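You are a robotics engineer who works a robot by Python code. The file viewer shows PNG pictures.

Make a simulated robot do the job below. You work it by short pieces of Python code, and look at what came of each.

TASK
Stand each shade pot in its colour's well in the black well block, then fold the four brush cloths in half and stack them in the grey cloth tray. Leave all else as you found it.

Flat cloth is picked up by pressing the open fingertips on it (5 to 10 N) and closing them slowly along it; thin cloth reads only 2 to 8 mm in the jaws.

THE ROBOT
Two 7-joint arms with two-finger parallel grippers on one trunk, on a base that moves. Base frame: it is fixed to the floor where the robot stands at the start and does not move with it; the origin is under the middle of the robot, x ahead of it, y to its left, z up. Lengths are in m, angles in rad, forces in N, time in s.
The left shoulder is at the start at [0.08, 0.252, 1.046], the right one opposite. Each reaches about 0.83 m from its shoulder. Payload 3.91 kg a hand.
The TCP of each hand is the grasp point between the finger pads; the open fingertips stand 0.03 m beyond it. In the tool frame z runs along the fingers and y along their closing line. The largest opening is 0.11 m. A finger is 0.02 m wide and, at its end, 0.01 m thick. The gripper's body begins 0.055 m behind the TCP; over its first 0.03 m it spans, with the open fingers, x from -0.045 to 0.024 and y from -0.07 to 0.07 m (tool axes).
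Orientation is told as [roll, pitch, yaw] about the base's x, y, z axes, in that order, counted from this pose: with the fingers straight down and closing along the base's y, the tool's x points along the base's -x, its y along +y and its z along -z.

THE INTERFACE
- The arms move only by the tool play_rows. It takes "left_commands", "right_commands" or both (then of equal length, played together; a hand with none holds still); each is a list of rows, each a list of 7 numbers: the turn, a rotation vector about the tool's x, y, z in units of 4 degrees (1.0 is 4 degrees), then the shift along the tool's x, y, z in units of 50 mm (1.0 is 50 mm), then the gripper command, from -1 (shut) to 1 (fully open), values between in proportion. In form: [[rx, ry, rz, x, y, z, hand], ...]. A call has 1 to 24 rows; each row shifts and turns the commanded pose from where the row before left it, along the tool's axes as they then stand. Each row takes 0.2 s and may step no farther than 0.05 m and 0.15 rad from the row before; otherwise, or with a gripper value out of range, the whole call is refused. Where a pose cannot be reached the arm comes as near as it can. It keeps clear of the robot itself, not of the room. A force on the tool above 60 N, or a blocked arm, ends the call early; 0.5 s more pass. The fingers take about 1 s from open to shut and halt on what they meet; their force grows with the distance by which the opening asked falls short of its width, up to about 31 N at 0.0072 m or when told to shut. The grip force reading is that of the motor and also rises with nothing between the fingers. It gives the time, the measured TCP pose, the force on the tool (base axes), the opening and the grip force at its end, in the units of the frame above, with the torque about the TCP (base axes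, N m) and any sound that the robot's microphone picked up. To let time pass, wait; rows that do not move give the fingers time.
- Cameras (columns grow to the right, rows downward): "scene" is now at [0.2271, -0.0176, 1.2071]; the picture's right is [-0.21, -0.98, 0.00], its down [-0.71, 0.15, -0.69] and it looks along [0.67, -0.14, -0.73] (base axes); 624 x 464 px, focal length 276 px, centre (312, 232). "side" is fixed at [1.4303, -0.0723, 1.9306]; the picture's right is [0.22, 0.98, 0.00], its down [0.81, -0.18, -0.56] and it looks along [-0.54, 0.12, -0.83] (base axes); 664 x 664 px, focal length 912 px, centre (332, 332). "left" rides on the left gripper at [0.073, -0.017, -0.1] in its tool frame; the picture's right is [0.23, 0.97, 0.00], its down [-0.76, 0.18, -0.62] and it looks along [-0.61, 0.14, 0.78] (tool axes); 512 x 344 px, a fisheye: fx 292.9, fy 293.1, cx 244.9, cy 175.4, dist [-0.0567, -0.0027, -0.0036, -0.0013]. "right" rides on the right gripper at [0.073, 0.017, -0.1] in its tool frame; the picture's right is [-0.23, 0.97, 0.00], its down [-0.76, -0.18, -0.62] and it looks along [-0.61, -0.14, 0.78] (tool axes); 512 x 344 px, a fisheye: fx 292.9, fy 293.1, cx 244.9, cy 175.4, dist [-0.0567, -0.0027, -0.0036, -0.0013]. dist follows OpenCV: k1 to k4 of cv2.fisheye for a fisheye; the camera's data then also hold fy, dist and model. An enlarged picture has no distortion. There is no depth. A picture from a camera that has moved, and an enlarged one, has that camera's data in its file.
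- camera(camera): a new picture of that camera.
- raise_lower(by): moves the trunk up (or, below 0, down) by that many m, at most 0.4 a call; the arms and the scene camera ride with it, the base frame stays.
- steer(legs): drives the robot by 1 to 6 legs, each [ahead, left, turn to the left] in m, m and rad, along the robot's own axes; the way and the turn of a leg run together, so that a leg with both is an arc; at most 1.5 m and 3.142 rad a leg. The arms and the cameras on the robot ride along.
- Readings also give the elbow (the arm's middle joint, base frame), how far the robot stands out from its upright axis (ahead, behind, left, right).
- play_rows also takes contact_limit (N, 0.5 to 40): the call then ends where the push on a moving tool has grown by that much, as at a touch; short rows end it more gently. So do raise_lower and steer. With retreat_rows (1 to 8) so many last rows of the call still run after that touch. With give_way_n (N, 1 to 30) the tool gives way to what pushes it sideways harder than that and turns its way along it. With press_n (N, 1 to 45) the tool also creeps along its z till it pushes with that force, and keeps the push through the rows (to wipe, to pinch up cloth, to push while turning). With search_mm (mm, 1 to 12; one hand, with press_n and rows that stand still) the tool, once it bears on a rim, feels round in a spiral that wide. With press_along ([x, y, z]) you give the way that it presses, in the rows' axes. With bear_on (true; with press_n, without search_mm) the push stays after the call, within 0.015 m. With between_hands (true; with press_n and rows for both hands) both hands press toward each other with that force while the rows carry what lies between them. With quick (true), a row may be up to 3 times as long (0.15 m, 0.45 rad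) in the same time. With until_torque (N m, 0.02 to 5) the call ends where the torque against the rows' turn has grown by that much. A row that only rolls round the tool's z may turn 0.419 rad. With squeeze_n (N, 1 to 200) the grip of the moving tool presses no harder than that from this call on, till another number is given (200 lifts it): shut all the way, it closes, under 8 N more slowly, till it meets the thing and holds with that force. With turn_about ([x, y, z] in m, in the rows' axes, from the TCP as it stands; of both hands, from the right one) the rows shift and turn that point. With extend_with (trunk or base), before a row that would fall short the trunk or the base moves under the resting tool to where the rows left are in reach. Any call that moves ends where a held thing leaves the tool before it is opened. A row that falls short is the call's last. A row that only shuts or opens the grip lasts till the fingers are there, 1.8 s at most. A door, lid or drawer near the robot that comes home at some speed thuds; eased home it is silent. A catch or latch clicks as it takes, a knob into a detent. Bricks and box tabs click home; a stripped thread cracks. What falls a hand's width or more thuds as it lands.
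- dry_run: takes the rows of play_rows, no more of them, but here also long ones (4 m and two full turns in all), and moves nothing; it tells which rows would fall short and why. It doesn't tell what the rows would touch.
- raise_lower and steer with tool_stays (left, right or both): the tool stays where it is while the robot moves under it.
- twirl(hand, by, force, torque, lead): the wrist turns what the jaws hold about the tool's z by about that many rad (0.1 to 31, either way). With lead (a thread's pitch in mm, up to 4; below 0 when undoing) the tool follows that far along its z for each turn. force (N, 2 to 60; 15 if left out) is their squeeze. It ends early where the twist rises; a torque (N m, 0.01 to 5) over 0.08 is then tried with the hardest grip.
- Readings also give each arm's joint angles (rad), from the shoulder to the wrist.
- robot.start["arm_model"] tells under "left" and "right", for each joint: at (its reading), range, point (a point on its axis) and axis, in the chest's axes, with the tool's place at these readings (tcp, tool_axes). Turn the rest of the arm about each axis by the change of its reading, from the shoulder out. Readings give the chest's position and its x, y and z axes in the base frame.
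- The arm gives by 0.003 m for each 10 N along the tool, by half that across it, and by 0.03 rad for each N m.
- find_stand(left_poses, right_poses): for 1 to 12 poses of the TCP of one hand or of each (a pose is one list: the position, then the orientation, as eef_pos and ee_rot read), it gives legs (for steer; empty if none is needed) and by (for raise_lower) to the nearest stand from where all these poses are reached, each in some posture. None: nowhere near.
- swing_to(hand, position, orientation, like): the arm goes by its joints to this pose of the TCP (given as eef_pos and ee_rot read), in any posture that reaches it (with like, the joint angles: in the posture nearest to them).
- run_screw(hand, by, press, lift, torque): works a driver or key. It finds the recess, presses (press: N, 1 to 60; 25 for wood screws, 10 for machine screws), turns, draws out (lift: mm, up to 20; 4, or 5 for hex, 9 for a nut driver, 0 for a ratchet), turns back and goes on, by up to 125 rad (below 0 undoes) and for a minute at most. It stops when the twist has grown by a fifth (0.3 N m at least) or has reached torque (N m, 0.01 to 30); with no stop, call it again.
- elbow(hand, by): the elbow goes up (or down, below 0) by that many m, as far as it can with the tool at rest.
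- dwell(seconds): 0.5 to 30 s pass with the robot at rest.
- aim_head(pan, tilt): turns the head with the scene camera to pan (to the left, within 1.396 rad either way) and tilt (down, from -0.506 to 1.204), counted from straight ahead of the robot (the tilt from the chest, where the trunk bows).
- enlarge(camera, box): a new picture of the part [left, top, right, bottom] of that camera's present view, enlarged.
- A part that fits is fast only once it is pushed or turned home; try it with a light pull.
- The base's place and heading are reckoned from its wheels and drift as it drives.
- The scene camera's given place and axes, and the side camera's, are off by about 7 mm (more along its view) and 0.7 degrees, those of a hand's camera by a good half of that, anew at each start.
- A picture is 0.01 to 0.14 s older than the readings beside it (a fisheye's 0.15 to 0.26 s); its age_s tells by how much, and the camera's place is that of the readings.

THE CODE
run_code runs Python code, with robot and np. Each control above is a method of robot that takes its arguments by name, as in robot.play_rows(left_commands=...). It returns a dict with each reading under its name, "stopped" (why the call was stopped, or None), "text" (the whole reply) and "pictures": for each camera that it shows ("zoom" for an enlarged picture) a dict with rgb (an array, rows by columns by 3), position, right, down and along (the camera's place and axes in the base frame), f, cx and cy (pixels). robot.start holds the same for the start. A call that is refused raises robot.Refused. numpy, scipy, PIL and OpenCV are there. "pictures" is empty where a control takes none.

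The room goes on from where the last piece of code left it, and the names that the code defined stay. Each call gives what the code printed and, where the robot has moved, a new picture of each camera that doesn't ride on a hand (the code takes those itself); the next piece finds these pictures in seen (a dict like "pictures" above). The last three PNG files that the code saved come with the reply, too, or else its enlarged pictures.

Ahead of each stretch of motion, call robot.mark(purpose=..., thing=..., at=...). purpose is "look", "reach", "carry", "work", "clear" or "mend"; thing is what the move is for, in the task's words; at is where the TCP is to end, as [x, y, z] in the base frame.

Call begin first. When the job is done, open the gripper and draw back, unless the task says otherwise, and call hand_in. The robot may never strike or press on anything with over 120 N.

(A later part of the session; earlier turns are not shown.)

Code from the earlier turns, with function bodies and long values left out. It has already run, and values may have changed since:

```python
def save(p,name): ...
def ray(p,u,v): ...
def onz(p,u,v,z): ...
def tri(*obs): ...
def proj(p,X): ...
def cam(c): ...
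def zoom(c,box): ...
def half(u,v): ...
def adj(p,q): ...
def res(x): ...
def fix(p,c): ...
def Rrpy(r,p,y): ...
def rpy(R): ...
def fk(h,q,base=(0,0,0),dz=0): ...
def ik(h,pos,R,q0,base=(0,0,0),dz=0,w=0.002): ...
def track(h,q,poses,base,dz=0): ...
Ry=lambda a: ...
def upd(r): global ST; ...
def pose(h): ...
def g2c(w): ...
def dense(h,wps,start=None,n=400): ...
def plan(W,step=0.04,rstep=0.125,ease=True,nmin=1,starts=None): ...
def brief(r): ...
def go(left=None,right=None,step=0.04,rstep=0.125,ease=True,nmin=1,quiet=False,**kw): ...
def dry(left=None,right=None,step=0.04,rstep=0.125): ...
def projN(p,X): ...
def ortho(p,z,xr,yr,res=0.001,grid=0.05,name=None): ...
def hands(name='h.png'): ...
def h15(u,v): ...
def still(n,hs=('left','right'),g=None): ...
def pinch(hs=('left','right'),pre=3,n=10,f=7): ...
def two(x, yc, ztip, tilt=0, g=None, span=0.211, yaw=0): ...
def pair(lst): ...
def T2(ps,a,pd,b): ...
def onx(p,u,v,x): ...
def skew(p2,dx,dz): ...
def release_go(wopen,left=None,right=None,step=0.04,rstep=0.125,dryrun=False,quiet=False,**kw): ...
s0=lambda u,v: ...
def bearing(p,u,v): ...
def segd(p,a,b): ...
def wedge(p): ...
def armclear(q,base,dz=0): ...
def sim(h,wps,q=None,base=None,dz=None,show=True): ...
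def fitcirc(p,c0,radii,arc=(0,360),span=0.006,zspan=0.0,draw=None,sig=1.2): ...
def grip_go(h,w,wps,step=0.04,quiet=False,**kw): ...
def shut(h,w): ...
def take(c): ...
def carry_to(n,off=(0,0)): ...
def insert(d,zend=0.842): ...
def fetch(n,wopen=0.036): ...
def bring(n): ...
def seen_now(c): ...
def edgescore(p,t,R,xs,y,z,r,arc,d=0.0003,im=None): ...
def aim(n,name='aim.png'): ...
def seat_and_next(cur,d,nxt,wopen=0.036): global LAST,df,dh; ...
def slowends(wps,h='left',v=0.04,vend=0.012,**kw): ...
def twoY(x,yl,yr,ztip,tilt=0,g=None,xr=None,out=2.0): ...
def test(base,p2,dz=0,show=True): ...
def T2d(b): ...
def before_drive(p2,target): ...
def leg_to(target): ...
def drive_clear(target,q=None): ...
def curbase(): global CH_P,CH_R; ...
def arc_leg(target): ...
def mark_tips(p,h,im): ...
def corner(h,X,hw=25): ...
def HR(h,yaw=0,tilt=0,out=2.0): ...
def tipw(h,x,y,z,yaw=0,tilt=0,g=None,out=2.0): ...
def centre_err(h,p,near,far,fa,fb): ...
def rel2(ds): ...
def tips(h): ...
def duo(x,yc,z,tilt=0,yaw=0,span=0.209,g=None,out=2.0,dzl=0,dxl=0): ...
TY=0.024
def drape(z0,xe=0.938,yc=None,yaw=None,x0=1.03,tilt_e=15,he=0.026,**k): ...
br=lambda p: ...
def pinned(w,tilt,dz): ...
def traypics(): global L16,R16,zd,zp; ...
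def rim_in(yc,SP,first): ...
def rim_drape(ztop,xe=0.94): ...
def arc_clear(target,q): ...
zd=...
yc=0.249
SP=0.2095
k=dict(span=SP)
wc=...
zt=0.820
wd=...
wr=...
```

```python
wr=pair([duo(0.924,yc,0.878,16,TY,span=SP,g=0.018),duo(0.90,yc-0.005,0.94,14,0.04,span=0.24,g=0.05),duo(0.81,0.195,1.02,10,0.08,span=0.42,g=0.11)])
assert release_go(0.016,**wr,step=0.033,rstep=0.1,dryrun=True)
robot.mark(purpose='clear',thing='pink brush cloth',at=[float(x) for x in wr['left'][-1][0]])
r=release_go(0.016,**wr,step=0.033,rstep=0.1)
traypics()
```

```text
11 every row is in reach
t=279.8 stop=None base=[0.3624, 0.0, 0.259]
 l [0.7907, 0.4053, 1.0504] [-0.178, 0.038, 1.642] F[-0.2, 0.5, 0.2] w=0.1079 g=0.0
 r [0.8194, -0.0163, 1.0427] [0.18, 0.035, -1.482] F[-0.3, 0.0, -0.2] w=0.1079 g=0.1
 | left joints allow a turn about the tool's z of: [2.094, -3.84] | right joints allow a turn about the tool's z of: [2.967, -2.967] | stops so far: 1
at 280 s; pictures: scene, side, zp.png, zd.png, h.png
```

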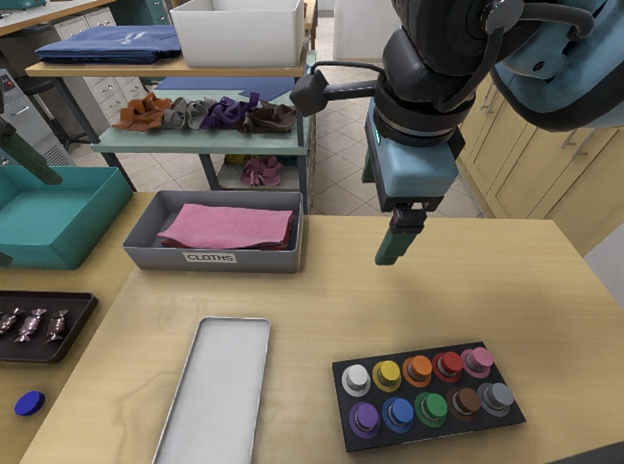

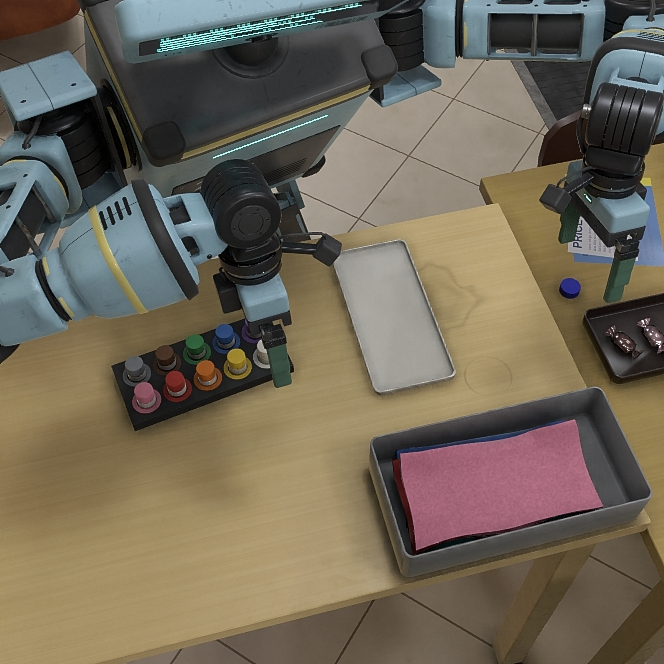

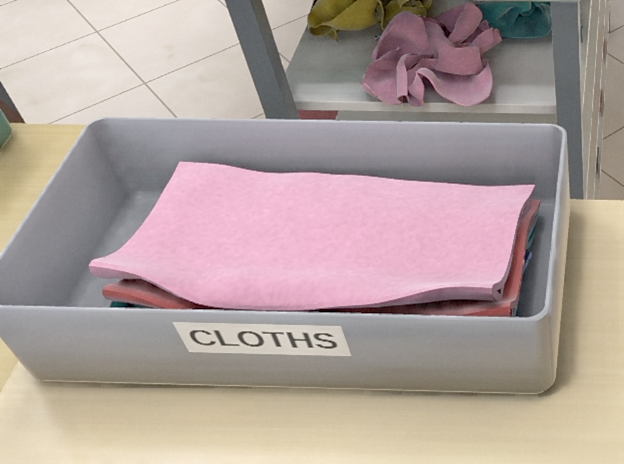

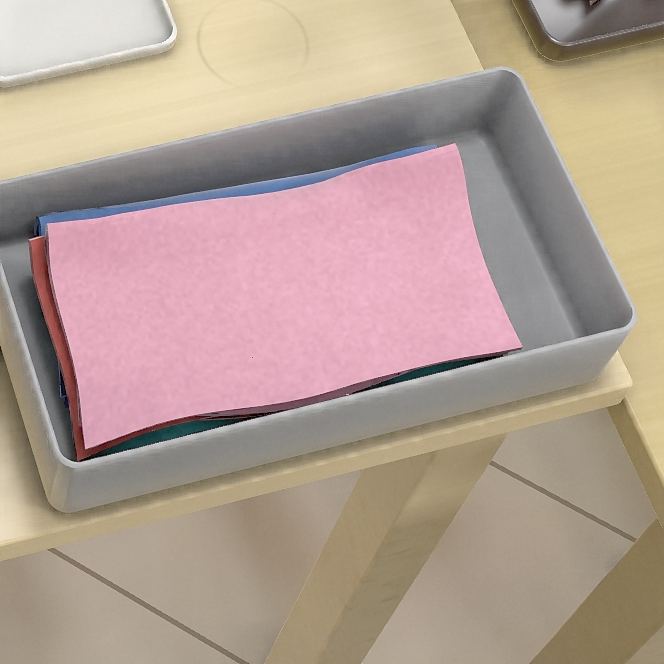

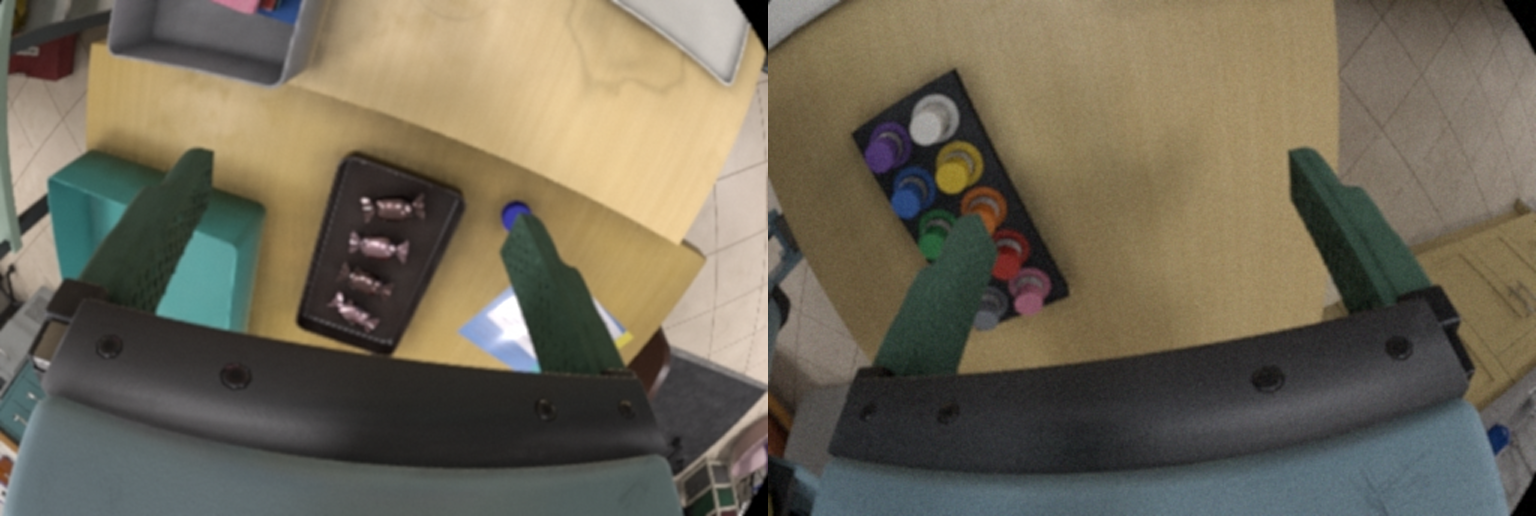

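```python
z1=zoom('scene',[320,315,540,464]);save(br(z1),'z1.png')
z2=zoom('scene',[150,185,305,275]);save(br(z2),'z2.png')
a=robot.start['pictures']['side']['rgb'];b=cam('side')['rgb']
save(np.hstack([a,b]),'cmp.png')
sdz=fix(zd,'D')
c=[onz(sdz,*p,0.83) for p in((47,223),(456,143),(521,348),(85,448))];print(c,[round(float(np.linalg.norm(c[i]-c[(i+1)%4])),3) for i in range(4)])
```

```text
[array([0.9053, 0.1397, 0.83  ]), array([0.9082, 0.3875, 0.83  ]), array([1.0376, 0.375 , 0.83  ]), array([1.0397, 0.1243, 0.83  ])] [0.248, 0.13, 0.251, 0.135]
at 280 s; pictures: z1.png, z2.png, cmp.png
```

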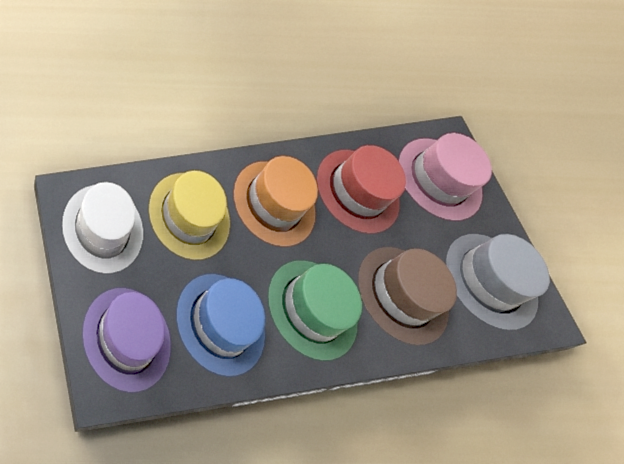

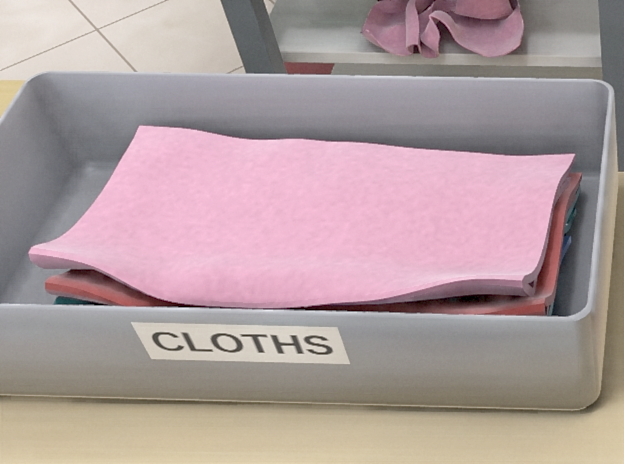

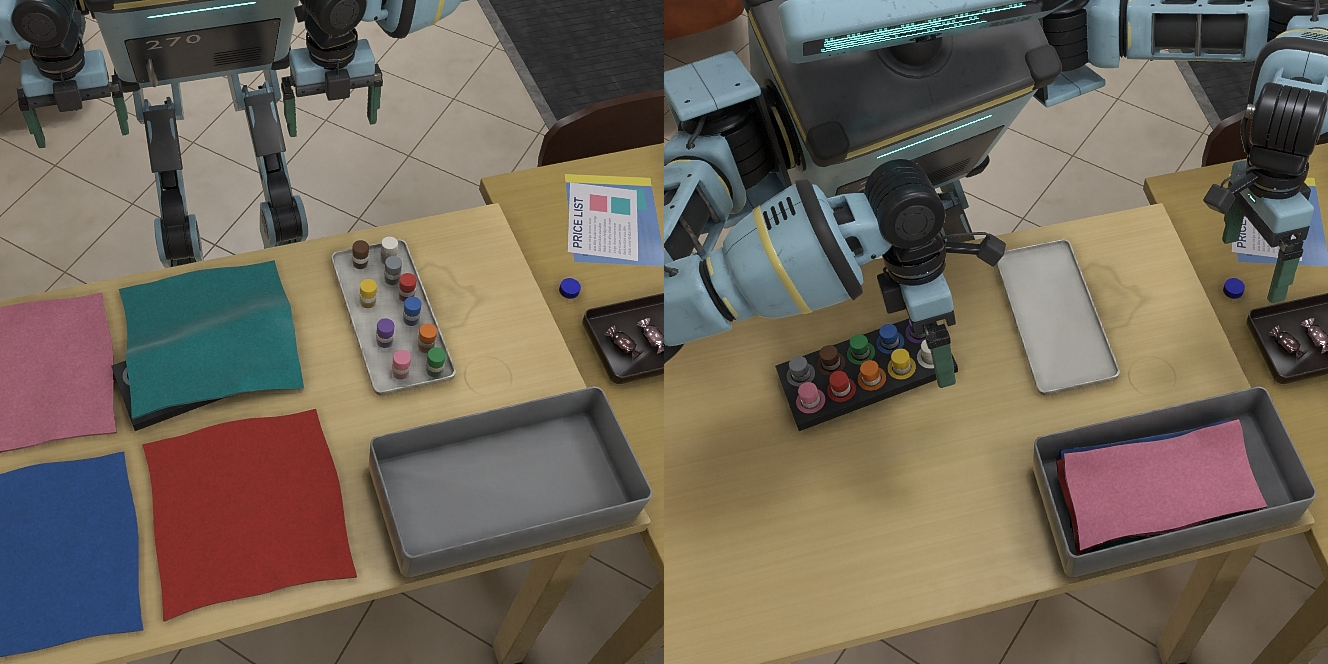

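Request:
hand_in()

```text
Handed in.
```

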